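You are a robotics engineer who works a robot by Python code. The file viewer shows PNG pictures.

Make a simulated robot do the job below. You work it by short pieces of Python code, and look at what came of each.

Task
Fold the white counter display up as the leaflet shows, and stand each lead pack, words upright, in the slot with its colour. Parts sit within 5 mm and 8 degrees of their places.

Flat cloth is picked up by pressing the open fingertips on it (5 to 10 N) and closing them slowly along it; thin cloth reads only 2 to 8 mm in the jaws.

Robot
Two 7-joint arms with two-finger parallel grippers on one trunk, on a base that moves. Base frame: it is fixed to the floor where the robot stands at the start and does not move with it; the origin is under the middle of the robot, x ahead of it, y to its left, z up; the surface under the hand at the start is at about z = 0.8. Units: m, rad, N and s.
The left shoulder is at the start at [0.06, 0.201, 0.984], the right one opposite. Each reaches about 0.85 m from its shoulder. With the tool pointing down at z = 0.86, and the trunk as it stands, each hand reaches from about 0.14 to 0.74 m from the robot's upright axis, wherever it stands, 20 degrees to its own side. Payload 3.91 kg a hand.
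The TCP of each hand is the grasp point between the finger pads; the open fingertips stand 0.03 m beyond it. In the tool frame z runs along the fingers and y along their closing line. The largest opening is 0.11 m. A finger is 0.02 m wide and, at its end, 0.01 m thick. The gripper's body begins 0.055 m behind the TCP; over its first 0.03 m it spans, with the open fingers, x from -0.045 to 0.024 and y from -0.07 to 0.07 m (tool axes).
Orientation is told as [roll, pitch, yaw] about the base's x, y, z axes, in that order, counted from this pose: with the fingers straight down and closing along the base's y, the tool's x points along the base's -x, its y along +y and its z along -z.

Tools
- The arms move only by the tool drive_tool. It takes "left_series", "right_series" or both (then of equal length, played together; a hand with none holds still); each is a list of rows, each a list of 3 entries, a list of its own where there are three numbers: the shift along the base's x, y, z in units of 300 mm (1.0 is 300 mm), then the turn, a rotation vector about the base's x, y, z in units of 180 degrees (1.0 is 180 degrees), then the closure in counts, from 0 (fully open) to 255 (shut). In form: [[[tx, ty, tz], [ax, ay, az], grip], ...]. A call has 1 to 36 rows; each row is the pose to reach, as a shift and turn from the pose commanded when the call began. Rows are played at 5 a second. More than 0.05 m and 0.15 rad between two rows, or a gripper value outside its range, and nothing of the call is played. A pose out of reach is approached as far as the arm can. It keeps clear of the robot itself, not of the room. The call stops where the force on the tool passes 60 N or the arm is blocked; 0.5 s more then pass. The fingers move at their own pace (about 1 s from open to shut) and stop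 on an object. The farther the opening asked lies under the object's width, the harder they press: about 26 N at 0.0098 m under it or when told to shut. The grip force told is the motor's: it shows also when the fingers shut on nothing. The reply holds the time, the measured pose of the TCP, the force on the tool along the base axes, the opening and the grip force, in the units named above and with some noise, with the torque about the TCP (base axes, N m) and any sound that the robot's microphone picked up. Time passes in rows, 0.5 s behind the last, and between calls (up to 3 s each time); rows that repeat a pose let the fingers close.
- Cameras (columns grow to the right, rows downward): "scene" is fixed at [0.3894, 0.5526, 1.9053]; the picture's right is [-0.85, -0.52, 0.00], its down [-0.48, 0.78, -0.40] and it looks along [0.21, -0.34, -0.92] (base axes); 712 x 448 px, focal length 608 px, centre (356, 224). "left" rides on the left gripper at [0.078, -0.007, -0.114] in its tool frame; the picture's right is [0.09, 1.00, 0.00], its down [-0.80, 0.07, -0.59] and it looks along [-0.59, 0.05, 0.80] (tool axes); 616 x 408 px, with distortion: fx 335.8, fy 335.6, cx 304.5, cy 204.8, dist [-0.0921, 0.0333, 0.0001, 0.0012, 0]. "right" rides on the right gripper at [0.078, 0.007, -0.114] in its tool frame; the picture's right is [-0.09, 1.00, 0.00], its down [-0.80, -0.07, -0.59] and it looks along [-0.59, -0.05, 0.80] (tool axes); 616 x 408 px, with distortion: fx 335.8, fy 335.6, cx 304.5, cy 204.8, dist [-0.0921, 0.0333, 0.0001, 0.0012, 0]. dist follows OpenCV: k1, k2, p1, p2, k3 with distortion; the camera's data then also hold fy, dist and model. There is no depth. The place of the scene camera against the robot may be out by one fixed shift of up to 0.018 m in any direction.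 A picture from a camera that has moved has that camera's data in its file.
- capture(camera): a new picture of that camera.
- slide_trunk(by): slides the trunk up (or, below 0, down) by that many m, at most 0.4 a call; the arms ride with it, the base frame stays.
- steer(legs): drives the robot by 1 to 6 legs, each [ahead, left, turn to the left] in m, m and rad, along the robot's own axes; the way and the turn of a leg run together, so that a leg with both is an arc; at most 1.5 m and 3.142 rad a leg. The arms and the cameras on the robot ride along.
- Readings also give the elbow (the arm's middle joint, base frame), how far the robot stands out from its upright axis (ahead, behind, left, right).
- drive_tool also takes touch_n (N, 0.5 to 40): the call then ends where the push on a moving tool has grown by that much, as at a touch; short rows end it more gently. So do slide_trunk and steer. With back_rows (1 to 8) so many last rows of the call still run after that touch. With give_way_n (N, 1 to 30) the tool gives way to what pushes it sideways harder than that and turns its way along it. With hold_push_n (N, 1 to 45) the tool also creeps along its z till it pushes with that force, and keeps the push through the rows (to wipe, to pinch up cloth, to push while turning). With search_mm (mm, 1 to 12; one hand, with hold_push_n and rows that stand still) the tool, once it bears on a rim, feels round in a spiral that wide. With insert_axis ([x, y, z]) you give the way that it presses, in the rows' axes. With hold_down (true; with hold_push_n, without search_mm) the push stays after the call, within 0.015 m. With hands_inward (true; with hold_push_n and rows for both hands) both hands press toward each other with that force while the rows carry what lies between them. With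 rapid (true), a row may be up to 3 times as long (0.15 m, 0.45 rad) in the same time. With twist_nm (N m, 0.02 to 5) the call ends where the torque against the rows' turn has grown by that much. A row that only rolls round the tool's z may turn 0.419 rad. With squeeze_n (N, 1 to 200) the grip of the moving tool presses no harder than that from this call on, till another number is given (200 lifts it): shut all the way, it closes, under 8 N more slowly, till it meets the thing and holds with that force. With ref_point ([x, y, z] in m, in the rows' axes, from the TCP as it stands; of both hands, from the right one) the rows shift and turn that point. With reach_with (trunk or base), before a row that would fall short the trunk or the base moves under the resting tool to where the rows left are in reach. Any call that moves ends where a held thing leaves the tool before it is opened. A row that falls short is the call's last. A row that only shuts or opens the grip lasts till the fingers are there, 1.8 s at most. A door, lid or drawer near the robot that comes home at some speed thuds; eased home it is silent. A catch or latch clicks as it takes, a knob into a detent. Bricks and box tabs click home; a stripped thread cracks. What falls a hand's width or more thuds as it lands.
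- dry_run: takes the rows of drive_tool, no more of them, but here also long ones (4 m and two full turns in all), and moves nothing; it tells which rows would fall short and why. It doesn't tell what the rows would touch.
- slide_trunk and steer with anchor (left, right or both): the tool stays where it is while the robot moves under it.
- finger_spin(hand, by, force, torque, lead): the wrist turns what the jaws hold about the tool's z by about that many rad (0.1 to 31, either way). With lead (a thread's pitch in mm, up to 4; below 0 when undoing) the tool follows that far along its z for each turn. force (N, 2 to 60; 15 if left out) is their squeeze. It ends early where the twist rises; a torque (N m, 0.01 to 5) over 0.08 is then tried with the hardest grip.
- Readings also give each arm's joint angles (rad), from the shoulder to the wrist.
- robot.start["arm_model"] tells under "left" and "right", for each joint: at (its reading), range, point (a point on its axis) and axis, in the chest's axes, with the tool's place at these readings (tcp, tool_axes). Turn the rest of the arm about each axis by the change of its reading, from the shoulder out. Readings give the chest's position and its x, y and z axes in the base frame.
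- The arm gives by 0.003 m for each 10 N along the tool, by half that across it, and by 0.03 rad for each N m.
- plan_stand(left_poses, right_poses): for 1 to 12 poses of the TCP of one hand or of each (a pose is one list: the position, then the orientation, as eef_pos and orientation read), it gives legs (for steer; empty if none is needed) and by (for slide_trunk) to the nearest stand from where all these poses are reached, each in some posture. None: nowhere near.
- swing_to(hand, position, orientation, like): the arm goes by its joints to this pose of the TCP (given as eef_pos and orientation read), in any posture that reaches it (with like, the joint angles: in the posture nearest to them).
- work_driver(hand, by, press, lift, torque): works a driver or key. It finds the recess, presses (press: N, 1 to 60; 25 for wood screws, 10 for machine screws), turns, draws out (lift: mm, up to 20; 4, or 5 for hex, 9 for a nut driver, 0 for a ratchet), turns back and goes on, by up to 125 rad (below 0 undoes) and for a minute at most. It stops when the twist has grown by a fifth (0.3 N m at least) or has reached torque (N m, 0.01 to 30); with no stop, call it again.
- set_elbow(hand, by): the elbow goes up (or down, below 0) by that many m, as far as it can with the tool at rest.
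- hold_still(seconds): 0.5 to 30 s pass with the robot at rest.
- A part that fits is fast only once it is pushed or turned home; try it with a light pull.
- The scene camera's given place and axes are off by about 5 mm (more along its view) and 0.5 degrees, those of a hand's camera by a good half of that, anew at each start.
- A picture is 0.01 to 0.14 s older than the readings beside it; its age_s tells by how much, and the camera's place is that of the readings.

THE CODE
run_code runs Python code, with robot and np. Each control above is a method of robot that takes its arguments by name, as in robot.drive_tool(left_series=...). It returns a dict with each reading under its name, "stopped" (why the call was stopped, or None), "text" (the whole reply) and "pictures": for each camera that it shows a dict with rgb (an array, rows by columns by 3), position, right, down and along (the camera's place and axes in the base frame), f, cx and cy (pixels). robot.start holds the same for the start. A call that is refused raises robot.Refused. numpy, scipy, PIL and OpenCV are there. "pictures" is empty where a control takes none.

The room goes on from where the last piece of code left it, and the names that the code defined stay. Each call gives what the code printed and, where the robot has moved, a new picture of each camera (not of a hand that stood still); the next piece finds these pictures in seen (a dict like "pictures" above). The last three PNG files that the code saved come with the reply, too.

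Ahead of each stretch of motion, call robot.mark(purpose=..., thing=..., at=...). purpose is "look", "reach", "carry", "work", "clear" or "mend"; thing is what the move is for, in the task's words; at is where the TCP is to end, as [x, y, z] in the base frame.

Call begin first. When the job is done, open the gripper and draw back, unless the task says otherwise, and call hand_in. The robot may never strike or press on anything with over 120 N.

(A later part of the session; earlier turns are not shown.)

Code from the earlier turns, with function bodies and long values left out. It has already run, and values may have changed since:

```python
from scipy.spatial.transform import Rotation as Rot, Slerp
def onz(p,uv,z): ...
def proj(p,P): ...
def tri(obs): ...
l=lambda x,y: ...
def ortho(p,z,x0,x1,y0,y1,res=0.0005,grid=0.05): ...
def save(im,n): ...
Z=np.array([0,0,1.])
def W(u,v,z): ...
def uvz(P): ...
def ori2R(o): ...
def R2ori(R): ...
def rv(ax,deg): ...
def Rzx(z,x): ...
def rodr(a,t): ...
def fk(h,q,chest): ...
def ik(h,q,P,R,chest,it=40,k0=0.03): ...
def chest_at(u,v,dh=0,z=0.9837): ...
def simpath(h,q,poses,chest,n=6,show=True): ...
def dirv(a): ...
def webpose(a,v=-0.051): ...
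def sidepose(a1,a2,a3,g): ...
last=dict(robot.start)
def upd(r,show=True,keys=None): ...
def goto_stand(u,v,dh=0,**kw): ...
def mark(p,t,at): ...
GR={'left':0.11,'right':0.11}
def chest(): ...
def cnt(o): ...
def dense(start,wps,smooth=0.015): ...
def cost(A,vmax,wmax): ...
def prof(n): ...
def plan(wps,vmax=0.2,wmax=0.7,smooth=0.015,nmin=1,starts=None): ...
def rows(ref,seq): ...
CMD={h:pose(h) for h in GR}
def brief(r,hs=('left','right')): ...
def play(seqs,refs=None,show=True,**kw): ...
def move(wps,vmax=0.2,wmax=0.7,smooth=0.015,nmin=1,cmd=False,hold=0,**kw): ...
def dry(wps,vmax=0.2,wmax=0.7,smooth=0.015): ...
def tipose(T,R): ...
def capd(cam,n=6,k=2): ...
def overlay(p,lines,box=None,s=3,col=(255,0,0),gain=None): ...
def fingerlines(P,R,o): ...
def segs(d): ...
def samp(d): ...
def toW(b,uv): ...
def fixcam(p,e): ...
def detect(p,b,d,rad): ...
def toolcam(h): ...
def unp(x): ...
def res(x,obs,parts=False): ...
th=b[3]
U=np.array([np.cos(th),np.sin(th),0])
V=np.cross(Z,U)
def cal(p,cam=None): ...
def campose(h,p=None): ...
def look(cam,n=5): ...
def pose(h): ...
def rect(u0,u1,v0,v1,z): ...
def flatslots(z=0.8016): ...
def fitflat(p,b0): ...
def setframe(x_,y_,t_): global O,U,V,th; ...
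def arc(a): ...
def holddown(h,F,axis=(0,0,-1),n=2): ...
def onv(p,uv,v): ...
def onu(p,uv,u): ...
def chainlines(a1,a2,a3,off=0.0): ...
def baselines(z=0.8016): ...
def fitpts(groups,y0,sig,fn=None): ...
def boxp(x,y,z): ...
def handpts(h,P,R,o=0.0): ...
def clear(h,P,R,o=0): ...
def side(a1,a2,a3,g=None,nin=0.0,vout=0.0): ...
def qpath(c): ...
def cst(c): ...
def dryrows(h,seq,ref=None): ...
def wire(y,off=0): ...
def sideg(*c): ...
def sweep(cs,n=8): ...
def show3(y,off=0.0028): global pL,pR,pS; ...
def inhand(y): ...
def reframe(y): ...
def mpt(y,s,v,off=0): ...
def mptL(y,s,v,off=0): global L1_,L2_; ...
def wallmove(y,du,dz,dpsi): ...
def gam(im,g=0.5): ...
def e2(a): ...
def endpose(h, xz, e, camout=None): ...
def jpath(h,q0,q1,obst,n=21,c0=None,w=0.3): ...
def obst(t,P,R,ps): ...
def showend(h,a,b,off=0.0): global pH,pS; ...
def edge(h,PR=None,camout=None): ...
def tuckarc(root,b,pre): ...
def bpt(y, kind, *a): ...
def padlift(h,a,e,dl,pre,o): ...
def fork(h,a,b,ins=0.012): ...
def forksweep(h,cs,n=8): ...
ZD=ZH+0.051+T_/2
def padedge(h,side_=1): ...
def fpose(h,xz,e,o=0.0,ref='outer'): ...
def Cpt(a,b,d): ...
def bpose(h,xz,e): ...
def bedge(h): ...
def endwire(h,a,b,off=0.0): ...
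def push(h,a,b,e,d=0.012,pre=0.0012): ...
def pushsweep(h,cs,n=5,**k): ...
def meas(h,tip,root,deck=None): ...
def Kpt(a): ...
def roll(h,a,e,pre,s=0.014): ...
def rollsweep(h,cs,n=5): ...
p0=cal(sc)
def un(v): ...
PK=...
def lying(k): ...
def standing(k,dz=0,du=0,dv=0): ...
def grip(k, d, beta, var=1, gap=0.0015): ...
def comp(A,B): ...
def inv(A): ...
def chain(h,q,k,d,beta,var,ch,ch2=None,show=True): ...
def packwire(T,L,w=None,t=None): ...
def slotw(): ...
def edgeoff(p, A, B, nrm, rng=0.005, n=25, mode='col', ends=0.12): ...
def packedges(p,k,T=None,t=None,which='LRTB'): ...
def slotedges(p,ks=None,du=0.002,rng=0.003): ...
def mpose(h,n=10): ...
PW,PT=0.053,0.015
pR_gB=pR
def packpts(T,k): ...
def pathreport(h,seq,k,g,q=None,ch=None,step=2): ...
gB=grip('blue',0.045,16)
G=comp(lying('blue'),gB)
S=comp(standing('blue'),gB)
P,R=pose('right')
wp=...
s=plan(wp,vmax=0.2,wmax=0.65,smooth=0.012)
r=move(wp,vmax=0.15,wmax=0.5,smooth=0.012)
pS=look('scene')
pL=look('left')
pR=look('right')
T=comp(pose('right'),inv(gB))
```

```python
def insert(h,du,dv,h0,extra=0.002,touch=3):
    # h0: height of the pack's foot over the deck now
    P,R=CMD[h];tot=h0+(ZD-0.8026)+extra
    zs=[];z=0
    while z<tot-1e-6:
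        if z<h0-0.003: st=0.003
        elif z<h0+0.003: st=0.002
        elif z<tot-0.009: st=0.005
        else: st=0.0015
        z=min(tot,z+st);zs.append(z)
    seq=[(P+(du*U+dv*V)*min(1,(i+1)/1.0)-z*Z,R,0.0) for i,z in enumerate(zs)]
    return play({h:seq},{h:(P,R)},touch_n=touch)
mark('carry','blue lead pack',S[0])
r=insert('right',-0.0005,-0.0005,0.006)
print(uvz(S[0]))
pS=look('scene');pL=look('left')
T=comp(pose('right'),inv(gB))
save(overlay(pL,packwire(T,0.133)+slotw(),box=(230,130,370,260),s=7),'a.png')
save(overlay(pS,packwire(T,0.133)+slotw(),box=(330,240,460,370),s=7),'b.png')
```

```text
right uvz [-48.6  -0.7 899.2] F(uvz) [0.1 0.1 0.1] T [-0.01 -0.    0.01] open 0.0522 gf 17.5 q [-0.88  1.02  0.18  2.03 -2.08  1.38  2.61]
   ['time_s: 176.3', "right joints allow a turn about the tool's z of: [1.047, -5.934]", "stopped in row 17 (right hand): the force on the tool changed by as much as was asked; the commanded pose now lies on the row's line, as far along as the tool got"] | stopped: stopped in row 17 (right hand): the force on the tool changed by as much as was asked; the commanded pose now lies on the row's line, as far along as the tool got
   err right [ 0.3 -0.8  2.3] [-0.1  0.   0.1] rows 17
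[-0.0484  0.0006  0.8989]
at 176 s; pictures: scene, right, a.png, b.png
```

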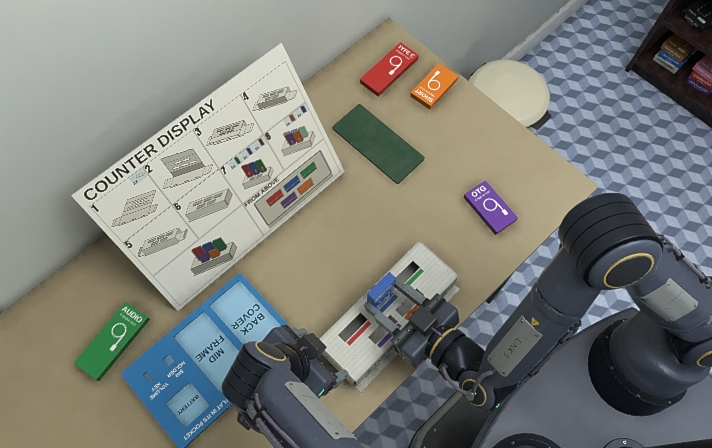

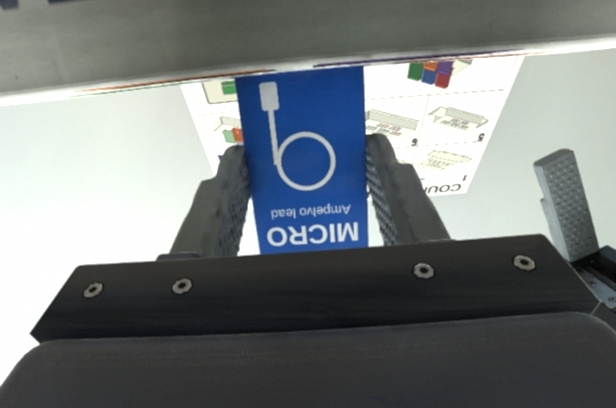

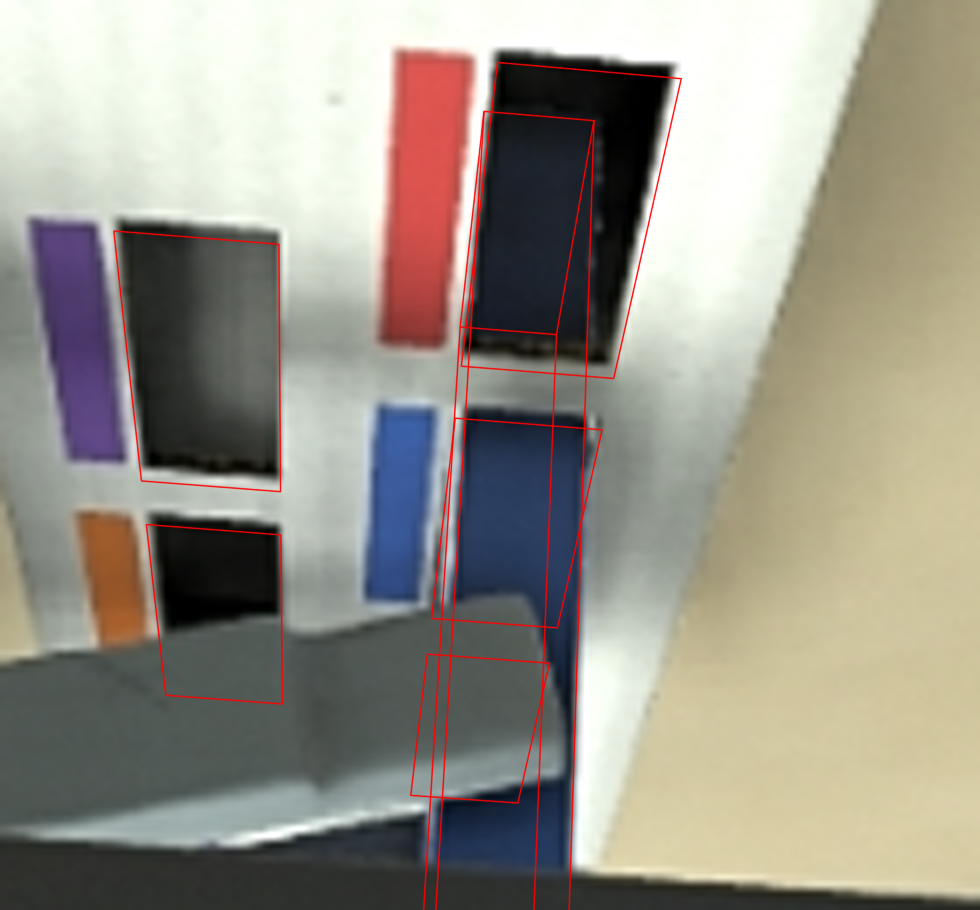

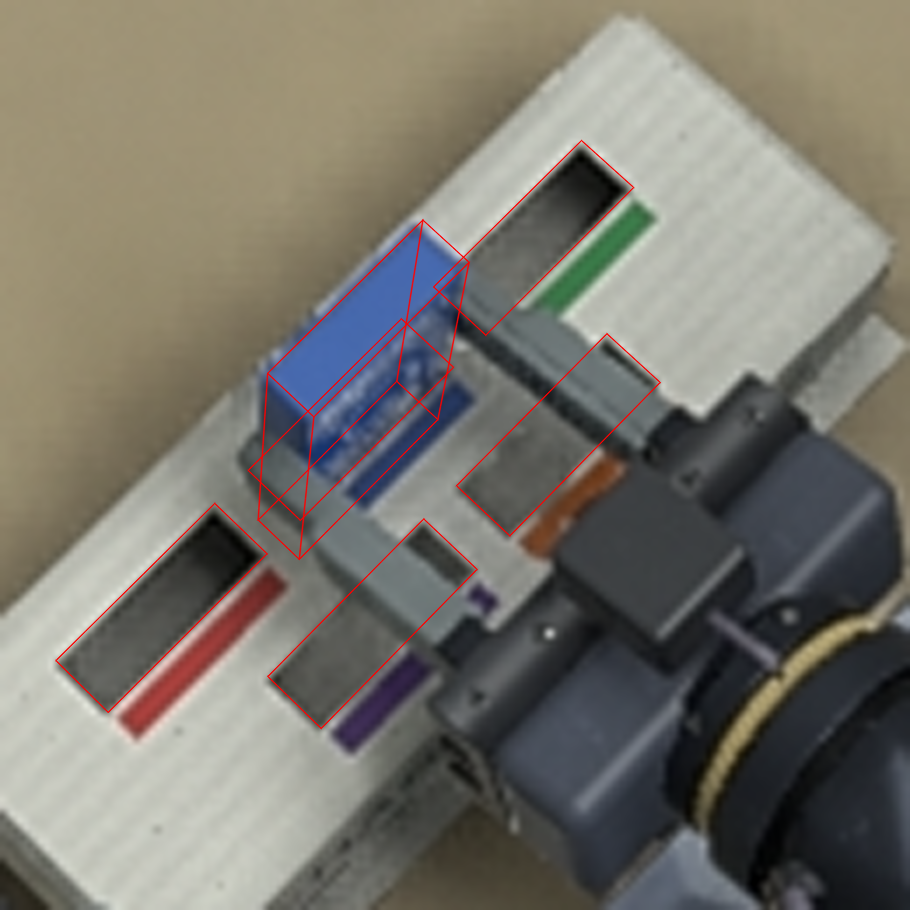

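```python
def curstand():
    x,y,hd=last['robot x, y, heading'];return np.array([x,y,0.]),rv(Z,np.degrees(hd))
def asif(st,T):
    Sx=(W(st[0],st[1],0.),rv(Z,np.degrees(th)+st[2]));return comp(comp(curstand(),inv(Sx)),T[:2])
# leaflet
lb0=onz(p0,(179,310),0.8);lb1=onz(p0,(344,172),0.8);print('leaflet bottom',uvz(lb0),uvz(lb1))
qL=np.array(last['left_joint angles']);qR=np.array(last['right_joint angles'])
for SG in [(-0.36,-0.09,-8),(-0.37,-0.08,-12)]:
  for SP in [(-0.52,-0.12,0),(-0.57,-0.12,0)]:
    print(SG,SP);chain('left',qL,'green',0.055,12,1,chest_at(*SG),chest_at(*SP))
print('tri top-left', uvz(tri([(p0,(72,196)),(pR,(466,161))])[0]) if isinstance(tri([(p0,(72,196)),(pR,(466,161))]),tuple) else uvz(tri([(p0,(72,196)),(pR,(466,161))])))
```

```text
leaflet bottom [0.2373 0.2636 0.8   ] [ 0.2249 -0.1544  0.8   ]
(-0.36, -0.09, -8) (-0.52, -0.12, 0)
pre [ 0.39  0.91 -0.12  0.68 -0.43  1.38 -1.65] err 0.000 elb [-0.01  0.23  1.15] wr [0.29 0.32 1.09]
grasp [ 0.42  0.97 -0.13  0.75 -0.43  1.25 -1.61] err 0.000 elb [0.   0.24 1.13] wr [0.29 0.32 1.03]
lift [ 0.37  0.88 -0.13  0.54 -0.42  1.54 -1.7 ] err 0.000 elb [-0.01  0.23  1.15] wr [0.29 0.32 1.15]
over [-0.9   0.68 -0.34  2.32  0.7  -1.11 -0.3 ] err 0.000 elb [-0.33  0.02  1.29] wr [-0.25 -0.07  1.  ]
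in [-0.86  0.96 -0.36  2.31  0.63 -1.26 -0.06] err 0.000 elb [-0.28 -0.05  1.24] wr [-0.25 -0.07  0.93]
out [-1.01  0.95 -0.4   2.41  0.72 -1.28  0.01] err 0.000 elb [-0.31 -0.07  1.25] wr [-0.29 -0.07  0.94]
(-0.36, -0.09, -8) (-0.57, -0.12, 0)
pre [ 0.39  0.91 -0.12  0.68 -0.43  1.38 -1.65] err 0.000 elb [-0.01  0.23  1.15] wr [0.29 0.32 1.09]
grasp [ 0.42  0.97 -0.13  0.75 -0.43  1.25 -1.61] err 0.000 elb [0.   0.24 1.13] wr [0.29 0.32 1.03]
lift [ 0.37  0.88 -0.13  0.54 -0.42  1.54 -1.7 ] err 0.000 elb [-0.01  0.23  1.15] wr [0.29 0.32 1.15]
over [-0.82  0.72 -0.37  2.18  0.63 -1.01 -0.32] err 0.000 elb [-0.36  0.01  1.28] wr [-0.25 -0.07  1.  ]
in [-0.76  0.96 -0.37  2.16  0.55 -1.16 -0.13] err 0.000 elb [-0.31 -0.03  1.23] wr [-0.25 -0.07  0.93]
out [-0.87  0.93 -0.39  2.28  0.62 -1.2  -0.08] err 0.000 elb [-0.34 -0.04  1.25] wr [-0.29 -0.07  0.94]
(-0.37, -0.08, -12) (-0.52, -0.12, 0)
pre [ 0.45  0.87 -0.14  0.72 -0.41  1.36 -1.64] err 0.000 elb [-0.01  0.23  1.15] wr [0.29 0.32 1.09]
grasp [ 0.48  0.93 -0.14  0.79 -0.42  1.24 -1.61] err 0.000 elb [0.   0.24 1.13] wr [0.29 0.32 1.03]
lift [ 0.42  0.84 -0.14  0.59 -0.41  1.52 -1.69] err 0.000 elb [-0.01  0.23  1.16] wr [0.29 0.32 1.15]
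over [-0.85  0.66 -0.28  2.32  0.7  -1.13 -0.34] err 0.000 elb [-0.32  0.03  1.29] wr [-0.25 -0.07  1.  ]
in [-0.82  0.94 -0.32  2.31  0.63 -1.28 -0.09] err 0.000 elb [-0.27 -0.04  1.24] wr [-0.25 -0.07  0.93]
out [-0.98  0.94 -0.37  2.41  0.72 -1.29 -0.01] err 0.000 elb [-0.31 -0.06  1.25] wr [-0.29 -0.07  0.94]
(-0.37, -0.08, -12) (-0.57, -0.12, 0)
pre [ 0.45  0.87 -0.14  0.72 -0.41  1.36 -1.64] err 0.000 elb [-0.01  0.23  1.15] wr [0.29 0.32 1.09]
grasp [ 0.48  0.93 -0.14  0.79 -0.42  1.24 -1.61] err 0.000 elb [0.   0.24 1.13] wr [0.29 0.32 1.03]
lift [ 0.42  0.84 -0.14  0.59 -0.41  1.52 -1.69] err 0.000 elb [-0.01  0.23  1.16] wr [0.29 0.32 1.15]
over [-0.79  0.71 -0.34  2.18  0.63 -1.02 -0.34] err 0.000 elb [-0.36  0.02  1.28] wr [-0.25 -0.07  1.  ]
in [-0.74  0.95 -0.34  2.16  0.55 -1.17 -0.15] err 0.000 elb [-0.31 -0.02  1.23] wr [-0.25 -0.07  0.93]
out [-0.85  0.92 -0.37  2.28  0.62 -1.22 -0.1 ] err 0.000 elb [-0.33 -0.04  1.25] wr [-0.29 -0.07  0.94]
tri top-left [0.3857 0.2613 1.0645]
at 176 s; pictures: none, as the robot has not moved
```

```python
SG=(-0.365,-0.09,-8);SP=(-0.53,-0.12,0)
zt=un(-0.32*U+0.50*V-Z);RwR=Rzx(zt,un(-U-0.35*V))
camT=np.array([0.078,0.007,-0.114])
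PwR=W(-0.03,-0.30,1.03)-RwR@camT
print('watch R',uvz(PwR))
def fakecam(hh,P,R):
    sg=1 if hh=='right' else -1;p=dict(pR)
    p['position']=P+R@np.array([0.078,0.007*sg,-0.114]);p['right']=R@un([-0.09*sg,1,0]);p['down']=R@un([-.8,-.07*sg,-.59]);p['along']=R@un([-.59,-.05*sg,.8]);return p
print(np.round(proj(fakecam('right',PwR,RwR),[W(-0.023,-0.096,ZD),W(-0.023,-0.04,ZD),W(-0.063,-0.062,ZD),W(-0.023,-0.096,0.9)])))
print({k:np.round([uvz(x) for x in v],3).max(0) for k,v in handpts('right',PwR,RwR,0.078).items()})
WRn=asif(SP,(PwR,RwR));print('now',uvz(WRn[0]))
P,R=pose('right')
wpR=[(P-0.035*R[:,2]+0.012*Z,R,0.072),(WRn[0],WRn[1],0.078)]
s=plan({'right':wpR},smooth=0.012);q=pathreport('right',s['right'],None,None,step=1)
gG=grip('green',0.055,12);G=comp(lying('green'),gG);S=comp(standing('green'),gG)
seqL=[asif(SG,(G[0]+0.06*Z,G[1]))+(0.07,),asif(SG,G)+(0.07,),asif(SG,(G[0]+0.06*Z-0.03*U,G[1]))+(0.052,),asif(SP,(S[0]+0.15*Z-0.02*U+0.06*V,S[1]))+(0.052,),asif(SP,(S[0]+0.06*Z,S[1]))+(0.052,),asif(SP,S)+(0.052,),asif(SP,(S[0]-0.03*S[1][:,2],S[1]))+(0.056,)]
seqR=[wpR[0]]+[wpR[1]]*(len(seqL)-1)
print(robot.dry_run(left_series=rows(pose('left'),seqL),right_series=rows(pose('right'),seqR))['text'])
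```

```text
watch R [ 0.0122 -0.2268  0.9205]
[[418. 119.]
 [461. 128.]
 [462.  74.]
 [471. 133.]]
{'fing': array([ 0.053, -0.17 ,  0.996]), 'body': array([ 0.081, -0.194,  1.047]), 'bump': array([ 0.095, -0.215,  1.03 ]), 'cam': array([ 0.002, -0.272,  1.073])}
now [ 0.0639 -0.2196  0.9205]
0 tcp [-0.057 -0.001  0.905] low [-0.031  0.018  0.887] cam [-0.182  0.024  0.833] wr [-0.25 -0.    0.96] q [-0.89  1.01  0.19  2.04 -2.06  1.39  2.6 ] 0.000
1 tcp [-0.078 -0.004  0.919] low [-0.051 -0.05   0.901] cam [-0.204 -0.017  0.851] wr [-0.27 -0.01  0.98] q [-0.91  0.94  0.23  2.09 -2.    1.39  2.58] 0.000
2 tcp [-0.068 -0.022  0.921] low [-0.042 -0.066  0.898] cam [-0.2   -0.04   0.867] wr [-0.25 -0.04  1.  ] q [-0.81  0.83  0.26  2.15 -2.03  1.22  2.52] 0.000
3 tcp [-0.056 -0.04   0.921] low [-0.031 -0.083  0.894] cam [-0.193 -0.064  0.883] wr [-0.23 -0.06  1.03] q [-0.68  0.73  0.29  2.17 -2.04  1.03  2.42] 0.000
4 tcp [-0.044 -0.058  0.921] low [-0.02  -0.099  0.891] cam [-0.183 -0.088  0.899] wr [-0.2  -0.09  1.04] q [-0.56  0.64  0.3   2.17 -2.    0.83  2.29] 0.000
5 tcp [-0.032 -0.076  0.921] low [-0.01  -0.116  0.887] cam [-0.171 -0.112  0.914] wr [-0.17 -0.12  1.06] q [-0.46  0.57  0.29  2.14 -1.88  0.62  2.08] 0.000
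6 tcp [-0.02  -0.094  0.921] low [ 0.    -0.132  0.884] cam [-0.157 -0.137  0.93 ] wr [-0.14 -0.15  1.08] q [-0.38  0.52  0.25  2.08 -1.59  0.43  1.72] 0.000
7 tcp [-0.008 -0.112  0.921] low [ 0.01  -0.149  0.881] cam [-0.141 -0.162  0.945] wr [-0.11 -0.17  1.09] q [-0.14  0.53  0.43  2.   -1.18  0.44  1.2 ] 0.000
8 tcp [ 0.004 -0.13   0.921] low [ 0.018 -0.165  0.878] cam [-0.122 -0.187  0.959] wr [-0.07 -0.2   1.1 ] q [ 0.12  0.6   0.67  1.9  -0.93  0.58  0.84] 0.000
9 tcp [ 0.016 -0.148  0.921] low [ 0.027 -0.182  0.876] cam [-0.102 -0.212  0.973] wr [-0.04 -0.22  1.1 ] q [ 0.26  0.68  0.81  1.78 -0.78  0.75  0.6 ] 0.000
10 tcp [ 0.028 -0.166  0.921] low [ 0.035 -0.199  0.874] cam [-0.08  -0.237  0.985] wr [ 0.   -0.25  1.11] q [ 0.33  0.76  0.86  1.64 -0.67  0.93  0.43] 0.000
11 tcp [ 0.04  -0.184  0.921] low [ 0.043 -0.216  0.873] cam [-0.056 -0.261  0.995] wr [ 0.04 -0.27  1.11] q [ 0.35  0.83  0.88  1.49 -0.59  1.11  0.3 ] 0.000
12 tcp [ 0.052 -0.202  0.921] low [ 0.051 -0.233  0.872] cam [-0.031 -0.285  1.004] wr [ 0.08 -0.29  1.1 ] q [ 0.35  0.91  0.88  1.32 -0.53  1.31  0.2 ] 0.000
13 tcp [ 0.061 -0.215  0.921] low [ 0.076 -0.239  0.87 ] cam [ 0.029 -0.288  1.007] wr [ 0.11 -0.31  1.1 ] q [ 0.32  0.97  0.86  1.18 -0.5   1.45  0.13] 0.000
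14 tcp [ 0.064 -0.22   0.921] low [ 0.078 -0.244  0.869] cam [ 0.036 -0.293  1.007] wr [ 0.12 -0.31  1.1 ] q [ 0.31  0.99  0.85  1.13 -0.48  1.51  0.11] 0.000
every row is in reach
at 176 s; pictures: scene
```

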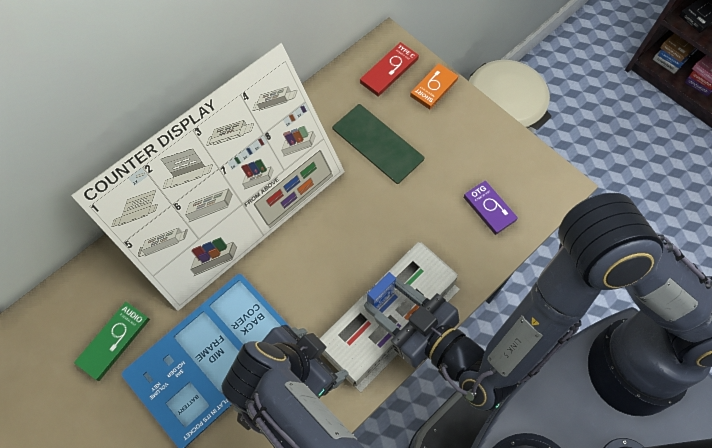

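```python
STAND=['blue']
def grid3(xr,yr,zr,st=0.005):
    f=lambda r:np.linspace(r[0],r[1],max(2,int(abs(r[1]-r[0])/st)+1))
    return np.stack(np.meshgrid(f(xr),f(yr),f(zr)),-1).reshape(-1,3)
def handcloud(hh,o):
    sg=1 if hh=='right' else -1
    d={'fing':np.vstack([grid3((-.01,.01),(s*o/2,s*(o/2+.01)),(.003,.03),.003) for s in (-1,1)]+[grid3((-.011,.011),(s*o/2,s*(o/2+.016)),(-.055,.003)) for s in (-1,1)]),
       'body':np.vstack([grid3((-.024,.024),(-.062,.062),(-.11,-.055),.008),grid3((-.046,-.024),(-.03,.03),(-.115,-.07),.008),grid3((-.04,.04),(-.04,.04),(-.17,-.11),.01),grid3((-.048,.048),(-.048,.048),(-.245,-.17),.012)]),
       'cam':grid3((.06,.103),(sg*.007-.018,sg*.007+.018),(-.15,-.10),.008)}
    return d
def boxd(X,c,R,hs):
    q=np.abs((X-c)@R)-hs;return (np.linalg.norm(np.maximum(q,0),axis=1)+np.minimum(q.max(1),0)).min()
def obstacles(skip=()):
    RB=np.c_[U,V,Z];ob={'display':(W(-0.045,0,0.8268),RB,np.array([.048,.134,.0268])),'table':(W(0.15,0,0.78),RB,np.array([.305,.8,.02]))}
    a=W(0.2373,0.2636,0.8);b=W(0.2249,-0.1544,0.8);c=W(0.3857,0.2613,1.0645);e1=un(b-a);e2_=un(c-a-((c-a)@e1)*e1)
    ob['leaflet']=((b+c)/2,np.c_[e1,e2_,np.cross(e1,e2_)],np.array([.209,.152,.002]))
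    ob['tray']=(W(0.127,0.273,0.805),RB,np.array([.09,.137,.005]));ob['mat']=(W(0.222,-0.25,0.805),RB,np.array([.096,.044,.005]))
    for k in PK:
        if k in skip: continue
        T=standing(k) if k in STAND else lying(k);ob[k]=(T[0],T[1],np.array([PW,PK[k]['L'],PT])/2)
    return ob
def clearance(hh,seq,k=None,g=None,skip=(),thr=0.035,start=None):
    ob=obstacles(tuple(skip)+((k,) if k else ()));best={}
    seq=list(seq);full=[]
    for i,(a,b) in enumerate(zip([start or seq[0]]+seq[:-1],seq)):
        full.append((i-.5,(a[0]+b[0])/2,Slerp([0,1],Rot.from_matrix([a[1],b[1]]))(0.5).as_matrix(),b[2]));full.append((i,)+tuple(b))
    for i,P,R,o in full:
        cl={n:P+v@R.T for n,v in handcloud(hh,PW if k else o).items()}
        if k:
            T=comp((P,R),inv(g));cl['pack']=T[0]+grid3((-PW/2,PW/2),(-PK[k]['L']/2,PK[k]['L']/2),(-PT/2,PT/2))@T[1].T
        for n,X in cl.items():
            for m,o_ in ob.items():
                d=boxd(X,*o_)
                if d<best.get((n,m),(thr,))[0]: best[(n,m)]=(d,i)
    print(hh,{'%s-%s'%kk:(round(float(v[0])*1000,1),v[1]) for kk,v in best.items()})
zt=un(-0.30*U+0.75*V-Z);RwR=Rzx(zt,un(-U-0.45*V))
PwR=W(-0.03,-0.315,1.02)-RwR@camT
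print('watch R',uvz(PwR))
print(np.round(proj(fakecam('right',PwR,RwR),[W(-0.023,-0.096,ZD),W(-0.023,-0.04,ZD),W(-0.063,-0.062,ZD),W(-0.023,-0.096,0.9)])))
WRn=asif(SP,(PwR,RwR));print('now',uvz(WRn[0]))
P,R=pose('right')
sl=Slerp([0,1],Rot.from_matrix([R,WRn[1]]))
GR['right']=0.066
wpR=[(P-0.04*R[:,2]+0.008*Z,R,0.066),(W(-0.085,-0.12,0.935),sl(0.4).as_matrix(),0.078),(WRn[0],WRn[1],0.078)]
s=plan({'right':wpR},smooth=0.01);q=pathreport('right',s['right'],None,None,step=2)
clearance('right',s['right'][1:])
GR['right']=0.0
```

```text
watch R [ 0.0173 -0.2226  0.9285]
[[377.  96.]
 [414. 105.]
 [417.  53.]
 [429. 112.]]
now [ 0.0692 -0.2157  0.9285]
0 tcp [-0.058 -0.001  0.904] low [-0.032  0.042  0.886] cam [-0.182  0.024  0.832] wr [-0.25 -0.    0.96] q [-0.89  1.01  0.19  2.04 -2.06  1.39  2.61] 0.000
2 tcp [-0.087 -0.026  0.922] low [-0.06  -0.068  0.9  ] cam [-0.218 -0.044  0.865] wr [-0.28 -0.04  1.  ] q [-0.84  0.83  0.27  2.2  -2.03  1.28  2.58] 0.000
4 tcp [-0.086 -0.076  0.929] low [-0.06  -0.116  0.898] cam [-0.223 -0.108  0.9  ] wr [-0.25 -0.12  1.04] q [-0.57  0.55  0.34  2.34 -2.08  0.89  2.44] 0.000
6 tcp [-0.08  -0.123  0.935] low [-0.056 -0.159  0.896] cam [-0.215 -0.17   0.934] wr [-0.21 -0.19  1.08] q [-0.31  0.32  0.31  2.33 -1.9   0.37  2.05] 0.000
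8 tcp [-0.038 -0.149  0.933] low [-0.019 -0.181  0.888] cam [-0.164 -0.214  0.958] wr [-0.12 -0.24  1.1 ] q [ 0.28  0.43  0.74  2.1  -0.81  0.38  0.71] 0.000
10 tcp [ 0.005 -0.176  0.931] low [ 0.017 -0.203  0.881] cam [-0.104 -0.257  0.978] wr [-0.03 -0.28  1.1 ] q [ 0.52  0.7   0.98  1.78 -0.58  0.79  0.3 ] 0.000
12 tcp [ 0.048 -0.202  0.929] low [ 0.051 -0.225  0.876] cam [-0.038 -0.299  0.992] wr [ 0.06 -0.32  1.1 ] q [ 0.48  0.92  0.98  1.39 -0.47  1.21  0.1 ] 0.000
14 tcp [ 0.069 -0.216  0.929] low [ 0.068 -0.237  0.874] cam [-0.003 -0.319  0.997] wr [ 0.11 -0.34  1.09] q [ 0.41  1.02  0.95  1.16 -0.43  1.43  0.02] 0.000
right {'fing-blue': (20.3, -0.5)}
at 176 s; pictures: none, as the robot has not moved
```

```python
def standT(st): return (W(st[0],st[1],0.),rv(Z,np.degrees(th)+st[2]))
def ride(hh,T,st,o,n=6):
    c=curstand();e=standT(st);sl=Slerp([0,1],Rot.from_matrix([c[1],e[1]]));rel=comp(inv(c),T)
    return [comp((c[0]+(e[0]-c[0])*t,sl(t).as_matrix()),rel)+(o,) for t in np.linspace(0,1,n)]
clearance('left',ride('left',pose('left'),SG,0.085),thr=0.06);clearance('right',ride('right',WRn,SG,0.078),thr=0.06)
mark('clear','blue lead pack',WRn[0])
r=play({'right':[(P,R,0.066)]+s['right']})
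pS=look('scene');pL=look('left')
save(overlay(pS,packwire(standing('blue'),0.133)+slotw(),box=(330,240,460,370),s=7),'b.png')
```

```text
left {'fing-display': (51.0, 2.5)}
right {}
right uvz [  69.2 -215.1  931.1] F(uvz) [-0.8  0.5  0. ] T [0.01 0.01 0.02] open 0.0764 gf 0.1 q [ 0.35  0.94  0.77  1.16 -0.27  1.39 -0.06]
   ['time_s: 181.3', "right joints allow a turn about the tool's z of: [3.491, -3.316]"] | stopped: None
   err right [0.  0.6 2.6] [ 0.1 -0.  -0.1] rows 16
at 181 s; pictures: scene, right, b.png
```

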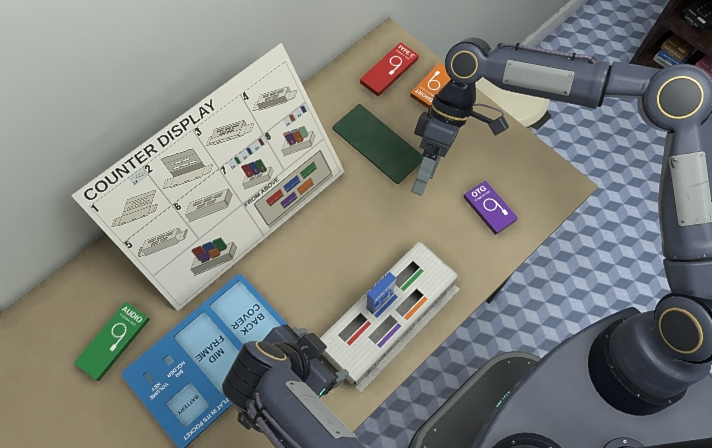

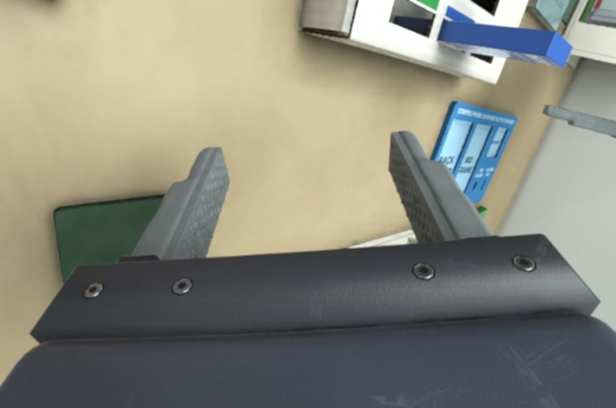

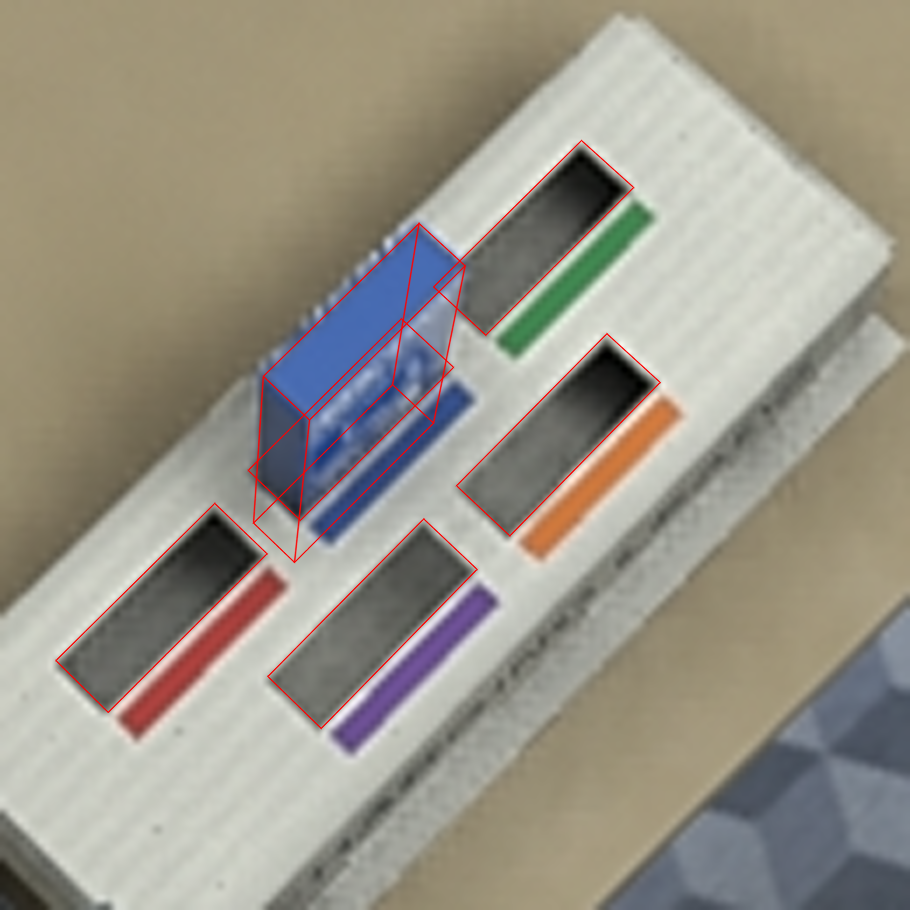

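```python
gG=grip('green',0.055,12);G=comp(lying('green'),gG)
mark('reach','green lead pack',G[0])
r=goto_stand(*SG)
def standnow():
    x,y,hd=last['robot x, y, heading'];return np.round(np.r_[uvz([x,y,0])[:2],np.degrees(hd-th)],3)
print(standnow())
preG=(G[0]+0.045*Z,G[1])
P,R=pose('left')
wpL=[(W(0.19,0.335,0.925),Slerp([0,1],Rot.from_matrix([R,G[1]]))(0.75).as_matrix(),0.075),(preG[0],preG[1],0.072)]
s=plan({'left':wpL},smooth=0.025);q=pathreport('left',s['left'],None,None,step=2)
clearance('left',s['left']+[G+(0.068,)],thr=0.06)
```

```text
time_s: 183.0
left_eef_pos: [0.661, 0.3482, 0.9366]
left_orientation: [-0.005, -0.433, -1.894]
left_contact_force: [-0.3, 0.1, -0.1]
left_torque: [0.0, -0.02, 0.0]
left_opening: 0.0836
left_grasp_force: 0.1
left_joint angles: [0.384, 0.297, 0.159, 1.742, 0.042, 1.108, -1.775]
left_elbow: [0.4304, 0.5224, 1.276]
right_eef_pos: [0.6349, -0.0348, 0.9305]
right_orientation: [0.68, -0.022, 0.028]
right_contact_force: [0.1, 0.4, 0.1]
right_torque: [0.0, 0.02, -0.02]
right_opening: 0.0764
right_grasp_force: 0.1
right_joint angles: [0.344, 0.942, 0.771, 1.162, -0.271, 1.393, -0.065]
right_elbow: [0.324, -0.1924, 1.1397]
trunk travel left (down, up): [-0.428, 0.162]
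robot x, y, heading: [0.1627, 0.2562, -0.374]
stands out: [0.648, 0.287, 0.415, 0.437]
chest position: [0.1636, 0.2554, 0.9843]
chest axes: [[0.9303, -0.3667, -0.0021], [0.3667, 0.9303, -0.0002], [0.0021, -0.0006, 1.0]]
[-0.364 -0.094 -7.95 ]
0 tcp [0.102 0.121 0.936] low [0.154 0.114 0.905] cam [0.124 0.254 0.987] wr [0.11 0.2  1.12] q [ 0.39  0.31  0.15  1.72  0.02  1.12 -1.77] 0.000
2 tcp [0.127 0.181 0.933] low [0.177 0.181 0.901] cam [0.143 0.308 1.   ] wr [0.13 0.24 1.13] q [ 0.41  0.36  0.1   1.58 -0.1   1.17 -1.74] 0.000
4 tcp [0.156 0.251 0.929] low [0.204 0.259 0.897] cam [0.164 0.367 1.015] wr [0.16 0.28 1.13] q [ 0.43  0.44  0.03  1.41 -0.23  1.22 -1.72] 0.000
6 tcp [0.187 0.32  0.924] low [0.235 0.316 0.893] cam [0.194 0.379 1.025] wr [0.19 0.32 1.13] q [ 0.45  0.55 -0.03  1.19 -0.34  1.26 -1.71] 0.000
8 tcp [0.246 0.354 0.895] low [0.293 0.357 0.863] cam [0.251 0.4   1.003] wr [0.25 0.32 1.1 ] q [ 0.42  0.79 -0.08  0.88 -0.42  1.31 -1.66] 0.000
10 tcp [0.278 0.365 0.878] low [0.234 0.353 0.846] cam [0.247 0.398 0.988] wr [0.29 0.32 1.08] q [ 0.41  0.94 -0.11  0.66 -0.44  1.37 -1.65] 0.000
left {'fing-green': (7.5, 11), 'fing-tray': (15.2, 11), 'body-leaflet': (29.5, 11), 'fing-table': (1.5, 11)}
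at 183 s; pictures: scene, right, left
```

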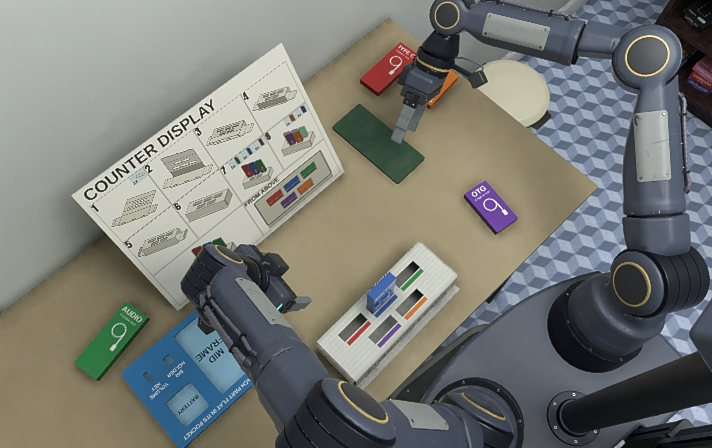

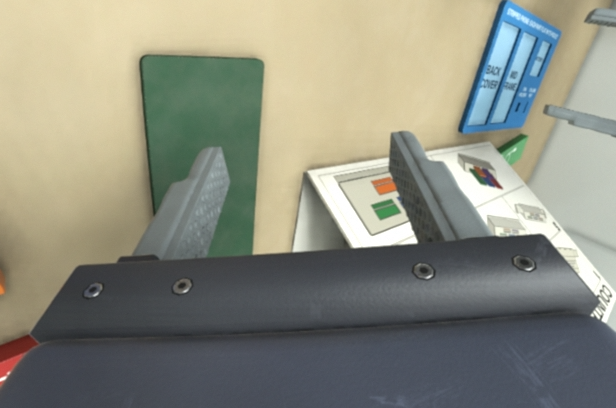

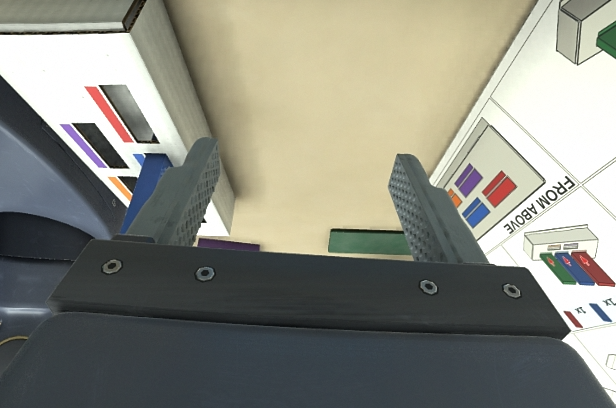

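```python
r=play(s)
pL=look('left');pS=look('scene')
packedges(pL,'green',which='LRT')
save(overlay(pL,packwire(lying('green'),0.133),s=2),'a.png')
```

```text
left uvz [278.5 366.6 877.8] F(uvz) [-0.   0.6  0.1] T [ 0.03 -0.02  0.05] open 0.0727 gf 0.0 q [ 0.41  0.92 -0.13  0.68 -0.43  1.36 -1.66]
   ['time_s: 185.7', "left joints allow a turn about the tool's z of: [1.396, -4.887]"] | stopped: None
   err left [ 0.   1.2 -0.2] [ 0.1  0.  -0.3] rows 11
green L (array([0.63, 1.06, 0.8 , 0.08]), 25)
green R (array([1.33, 1.72, 1.6 , 0.32]), 25)
green T (array([1.15, 1.2 , 1.2 , 0.11]), 25)
at 186 s; pictures: scene, left, a.png
```

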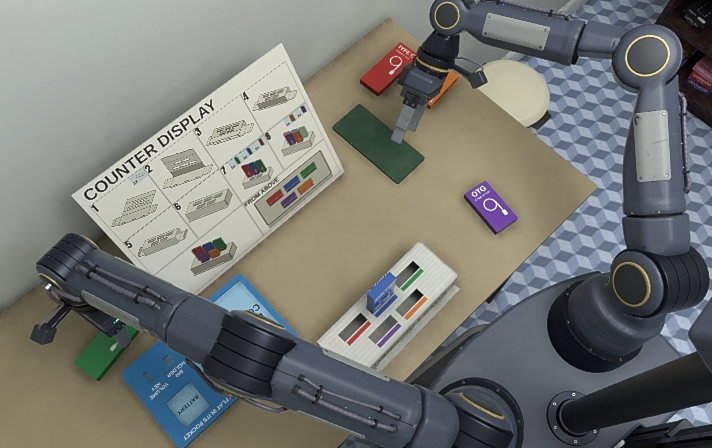

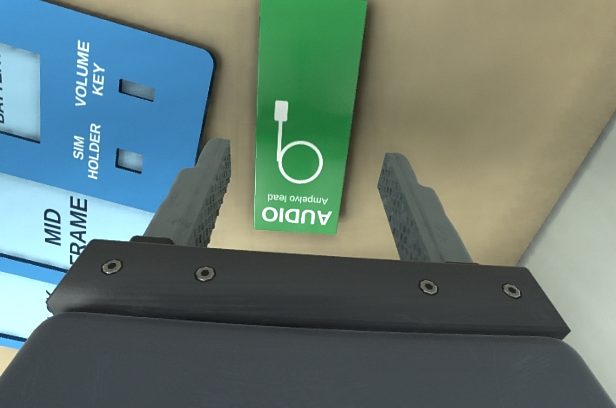

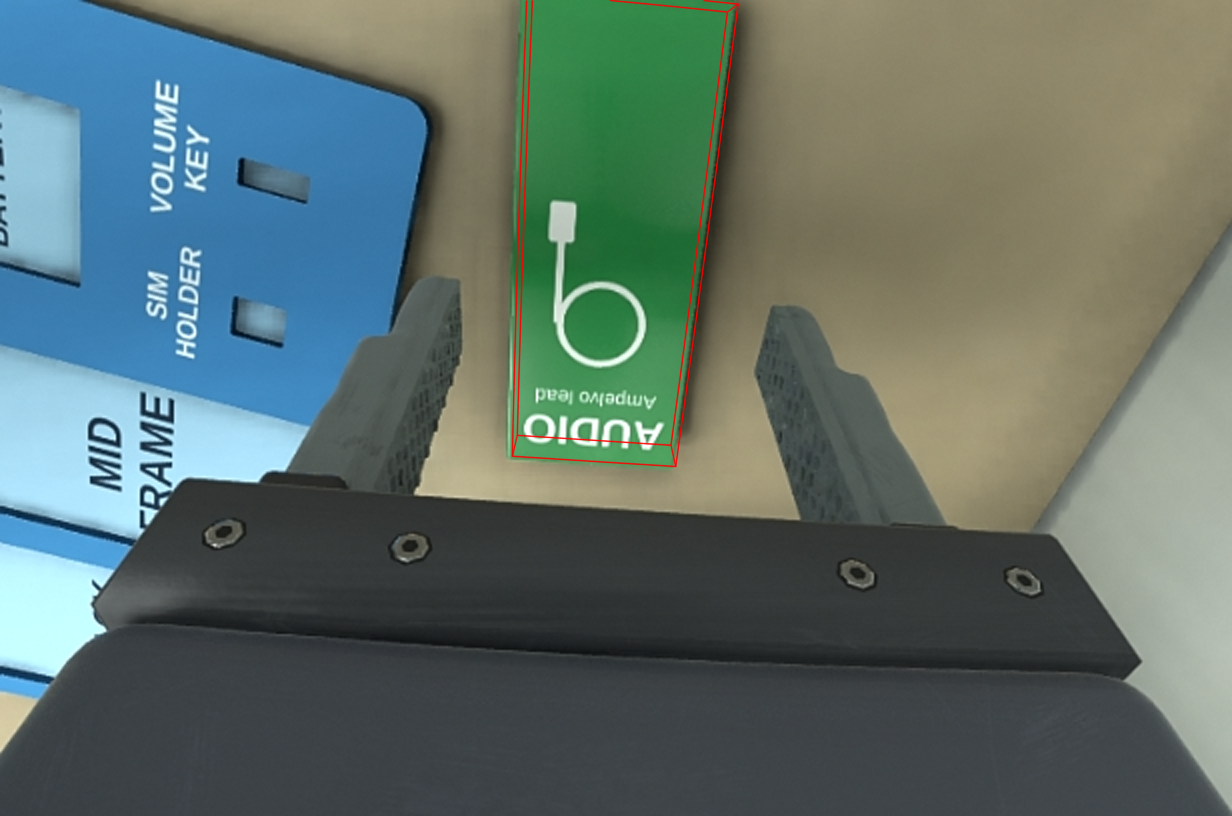

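```python
c,R=lying('green');PK['green']['c']=PK['green']['c']+0.0012*R[:2,0]+0.001*R[:2,1]
G=comp(lying('green'),gG)
s=plan({'left':[(G[0],G[1],0.068)]},vmax=0.08)
s['left']+=[(G[0],G[1],0.068),(G[0],G[1],0.0)]
mark('reach','green lead pack',G[0])
r=play(s,squeeze_n=20)
pL=look('left');pL_gG=pL;print(uvz(G[0]))
packedges(pL,'green',which='LR')
P,R=pose('left')
S=comp(standing('green'),gG)
cur=standT(tuple(standnow()))
# placing pose as seen from this stand
Sx=comp(comp(curstand(),inv(standT(SP))),S)
Rm=Slerp([0,1],Rot.from_matrix([R,Sx[1]]))(0.2).as_matrix()
wpL=[(P+0.04*Z,R,0.0),(W(0.21,0.34,0.92),R,0.0),(W(0.16,0.22,0.97),Rm,0.0)]
s=plan({'left':wpL},smooth=0.015,vmax=0.17);q=pathreport('left',s['left'],'green',gG,step=2)
clearance('left',s['left'],'green',gG,thr=0.05)
rd=ride('left',s['left'][-1][:2],SP,0.0);clearance('left',rd,'green',gG,thr=0.06);print(uvz(rd[-1][0]))
rd=ride('right',pose('right'),SP,0.078);clearance('right',rd,thr=0.06);print(uvz(rd[-1][0]))
```

```text
left uvz [278.  363.2 834. ] F(uvz) [0.1 0.4 1.5] T [-0.07  0.02  0.04] open 0.053 gf 13.1 q [ 0.42  0.96 -0.13  0.74 -0.43  1.25 -1.62]
   ['time_s: 187.8', "left joints allow a turn about the tool's z of: [1.396, -4.887]"] | stopped: None
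   err left [ 0.5 -1.   1.1] [-0.1 -0.3  0.2] rows 7
[0.2775 0.3642 0.8329]
green L (array([-1.73, -1.74, -1.7 ,  0.2 ]), 23)
green R (array([-1.32, -1.43, -1.4 ,  0.22]), 23)
0 tcp [0.278 0.363 0.843] low [0.236 0.441 0.809] cam [0.246 0.396 0.953] wr [0.28 0.32 1.04] q [ 0.42  0.96 -0.13  0.72 -0.43  1.28 -1.62] 0.000
2 tcp [0.255 0.355 0.889] low [0.213 0.433 0.856] cam [0.223 0.388 0.999] wr [0.26 0.31 1.09] q [ 0.38  0.82 -0.13  0.86 -0.43  1.29 -1.61] 0.000
4 tcp [0.208 0.33  0.923] low [0.165 0.406 0.887] cam [0.172 0.365 1.032] wr [0.21 0.29 1.12] q [ 0.33  0.6  -0.14  1.16 -0.44  1.22 -1.53] 0.000
6 tcp [0.183 0.276 0.947] low [0.139 0.344 0.899] cam [0.133 0.317 1.047] wr [0.17 0.26 1.15] q [ 0.27  0.43 -0.11  1.38 -0.38  1.12 -1.38] 0.000
8 tcp [0.163 0.228 0.967] low [0.119 0.287 0.909] cam [0.085 0.313 1.055] wr [0.13 0.23 1.17] q [ 0.22  0.3  -0.08  1.55 -0.32  1.03 -1.24] 0.000
9 tcp [0.16 0.22 0.97] low [0.116 0.279 0.911] cam [0.079 0.306 1.056] wr [0.12 0.22 1.17] q [ 0.21  0.28 -0.08  1.58 -0.32  1.02 -1.21] 0.000
left {'fing-table': (11.2, -0.5), 'fing-tray': (22.8, -0.5), 'body-leaflet': (30.5, 0), 'pack-table': (9.5, 0), 'pack-leaflet': (39.7, 3.5), 'pack-tray': (24.6, -0.5)}
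left {}
[-0.054   0.2639  0.97  ]
right {}
[ 0.016  -0.2185  0.9306]
at 188 s; pictures: scene, left
```

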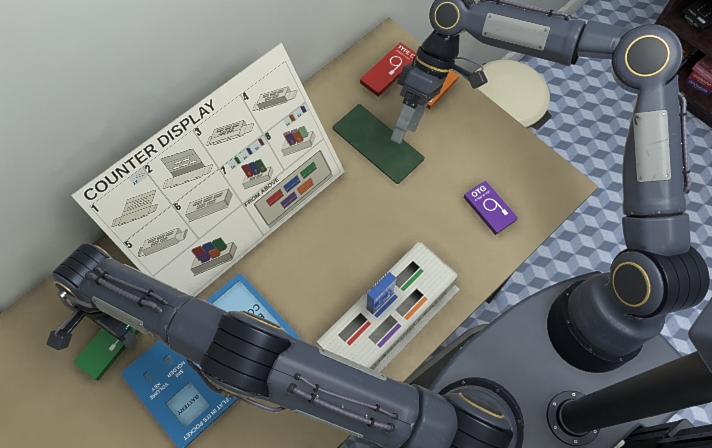

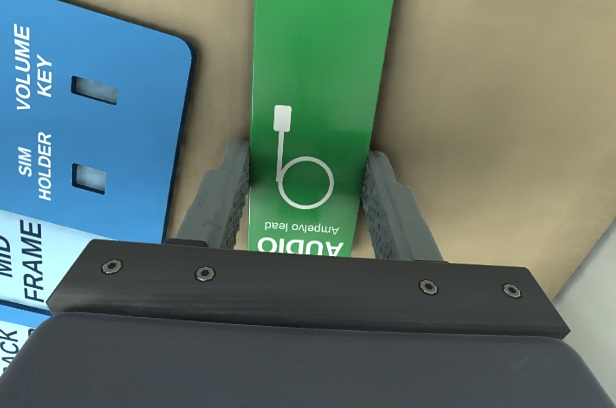

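```python
mark('carry','green lead pack',S[0])
r=play(s)
r=goto_stand(*SP);print(standnow())
pL=look('left');pR=look('right');pS=look('scene')
P,R=pose('left')
sl=Slerp([0,1],Rot.from_matrix([R,S[1]]))
wpL=[(W(-0.085,0.08,0.975),sl(0.62).as_matrix(),0.0),(S[0]+0.085*Z-0.04*U+0.005*V,S[1],0.0),(S[0]+0.082*Z,S[1],0.0),(S[0]+0.057*Z,S[1],0.0)]
s=plan({'left':wpL},smooth=0.01,vmax=0.14,wmax=0.5);q=pathreport('left',s['left'],'green',gG,step=2)
clearance('left',s['left'],'green',gG,thr=0.05)
clearance('left',[S+(0,)],'green',gG,thr=0.05)
print(robot.dry_run(left_series=rows(pose('left'),s['left']+[S+(0,)]))['text'])
save(np.hstack([pL_gG['rgb'][:260,180:440],pL['rgb'][:260,180:440]]).repeat(3,0).repeat(3,1),'c.png')
save(overlay(pR,packwire(standing('blue'),0.133)+slotw(),box=(330,0,530,180),s=5),'a.png')
slotedges(pS,['green','orange'],du=0,rng=0.0025);slotedges(pR,['green','orange'],du=0,rng=0.0025)
```

```text
left uvz [159.7 218.4 968.7] F(uvz) [ 0.1 -0.4 -0.5] T [0.02 0.03 0.  ] open 0.0525 gf 18.0 q [ 0.2   0.27 -0.08  1.59 -0.32  1.02 -1.2 ]
   ['time_s: 190.2', "left joints allow a turn about the tool's z of: [1.92, -5.236]"] | stopped: None
   err left [-0.3 -1.6 -1.3] [0.1 0.3 0. ] rows 10
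time_s: 192.0
left_eef_pos: [0.5441, 0.5311, 0.9689]
left_orientation: [0.163, -0.079, -1.27]
left_contact_force: [-0.2, 0.5, -0.8]
left_torque: [0.02, 0.0, -0.02]
left_opening: 0.0525
left_grasp_force: 17.5
left_joint angles: [0.204, 0.274, -0.077, 1.585, -0.323, 1.023, -1.203]
left_elbow: [0.2147, 0.5569, 1.2838]
right_eef_pos: [0.5006, 0.0472, 0.9294]
right_orientation: [0.681, -0.021, 0.169]
right_contact_force: [0.1, 0.7, 0.4]
right_torque: [0.01, -0.02, -0.03]
right_opening: 0.0764
right_grasp_force: 0.0
right_joint angles: [0.344, 0.942, 0.771, 1.162, -0.271, 1.393, -0.065]
right_elbow: [0.2141, -0.1517, 1.139]
trunk travel left (down, up): [-0.428, 0.162]
robot x, y, heading: [-0.0084, 0.2701, -0.234]
stands out: [0.648, 0.287, 0.47, 0.437]
chest position: [-0.0056, 0.2703, 0.9839]
chest axes: [[0.9724, -0.2332, -0.002], [0.2332, 0.9724, -0.0002], [0.002, -0.0002, 1.0]]
[-0.534 -0.121  0.072]
0 tcp [-0.058  0.257  0.969] low [-0.109  0.307  0.908] cam [-0.152  0.33   1.053] wr [-0.1   0.26  1.17] q [ 0.2   0.27 -0.07  1.6  -0.31  1.   -1.19] 0.000
2 tcp [-0.063  0.225  0.97 ] low [-0.11   0.266  0.9  ] cam [-0.171  0.296  1.036] wr [-0.13  0.24  1.16] q [ 0.19  0.19 -0.06  1.74 -0.25  0.84 -1.09] 0.000
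4 tcp [-0.068  0.188  0.971] low [-0.109  0.218  0.892] cam [-0.191  0.254  1.015] wr [-0.16  0.21  1.15] q [ 0.16  0.11 -0.04  1.9  -0.18  0.64 -0.97] 0.000
6 tcp [-0.074  0.152  0.973] low [-0.106  0.17   0.886] cam [-0.207  0.208  0.993] wr [-0.19  0.18  1.14] q [ 0.13  0.05 -0.02  2.06 -0.16  0.42 -0.82] 0.000
8 tcp [-0.08   0.115  0.974] low [-0.101  0.122  0.882] cam [-0.218  0.159  0.971] wr [-0.22  0.15  1.12] q [ 0.06  0.01  0.    2.21 -0.38  0.17 -0.43] 0.000
10 tcp [-0.085  0.078  0.975] low [-0.093  0.074  0.881] cam [-0.225  0.107  0.95 ] wr [-0.25  0.11  1.1 ] q [-0.02  0.02  0.04  2.34 -2.4   0.18  1.79] 0.000
12 tcp [-0.086  0.031  0.974] low [-0.081  0.018  0.881] cam [-0.224  0.044  0.928] wr [-0.27  0.05  1.07] q [-0.05  0.14  0.22  2.43 -2.55  0.56  2.18] 0.000
14 tcp [-0.087 -0.015  0.973] low [-0.068 -0.036  0.883] cam [-0.218 -0.021  0.908] wr [-0.28 -0.    1.04] q [-0.14  0.35  0.37  2.46 -2.47  1.    2.34] 0.000
16 tcp [-0.082 -0.061  0.971] low [-0.049 -0.088  0.887] cam [-0.202 -0.086  0.892] wr [-0.28 -0.06  1.02] q [-0.26  0.61  0.44  2.39 -2.41  1.39  2.47] 0.000
18 tcp [-0.048 -0.067  0.951] low [-0.015 -0.041  0.867] cam [-0.168 -0.092  0.871] wr [-0.25 -0.07  0.99] q [-0.21  0.72  0.41  2.29 -2.5   1.39  2.46] 0.000
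19 tcp [-0.048 -0.067  0.944] low [-0.015 -0.041  0.86 ] cam [-0.167 -0.092  0.864] wr [-0.25 -0.07  0.99] q [-0.2   0.74  0.41  2.29 -2.52  1.41  2.47] 0.000
left {'pack-display': (6.0, 19), 'fing-blue': (5.0, 18), 'pack-blue': (12.8, 16.5)}
left {'fing-display': (17.2, -0.5), 'fing-blue': (5.0, -0.5), 'body-display': (25.4, -0.5), 'cam-table': (14.2, -0.5), 'pack-display': (-25.4, -0.5), 'pack-table': (2.6, -0.5), 'pack-blue': (15.0, -0.5)}
every row is in reach
scene green front,back,right,left [np.float64(0.4), np.float64(-0.65), np.float64(1.1), np.float64(0.6)] du -0.12 dv 0.85 size 17.3 55.5
scene orange front,back,right,left [np.float64(0.35), np.float64(-0.55), np.float64(1.2), np.float64(0.85)] du -0.10 dv 1.02 size 17.4 55.6
right green front,back,right,left [np.float64(-0.35), np.float64(-1.65), np.float64(-1.95), np.float64(0.35)] du -1.00 dv -0.80 size 17.0 58.3
right orange front,back,right,left [np.float64(-0.15), np.float64(-0.95), np.float64(-2.1), np.float64(-1.95)] du -0.55 dv -2.02 size 17.5 56.1
at 192 s; pictures: scene, right, left, c.png, a.png
```

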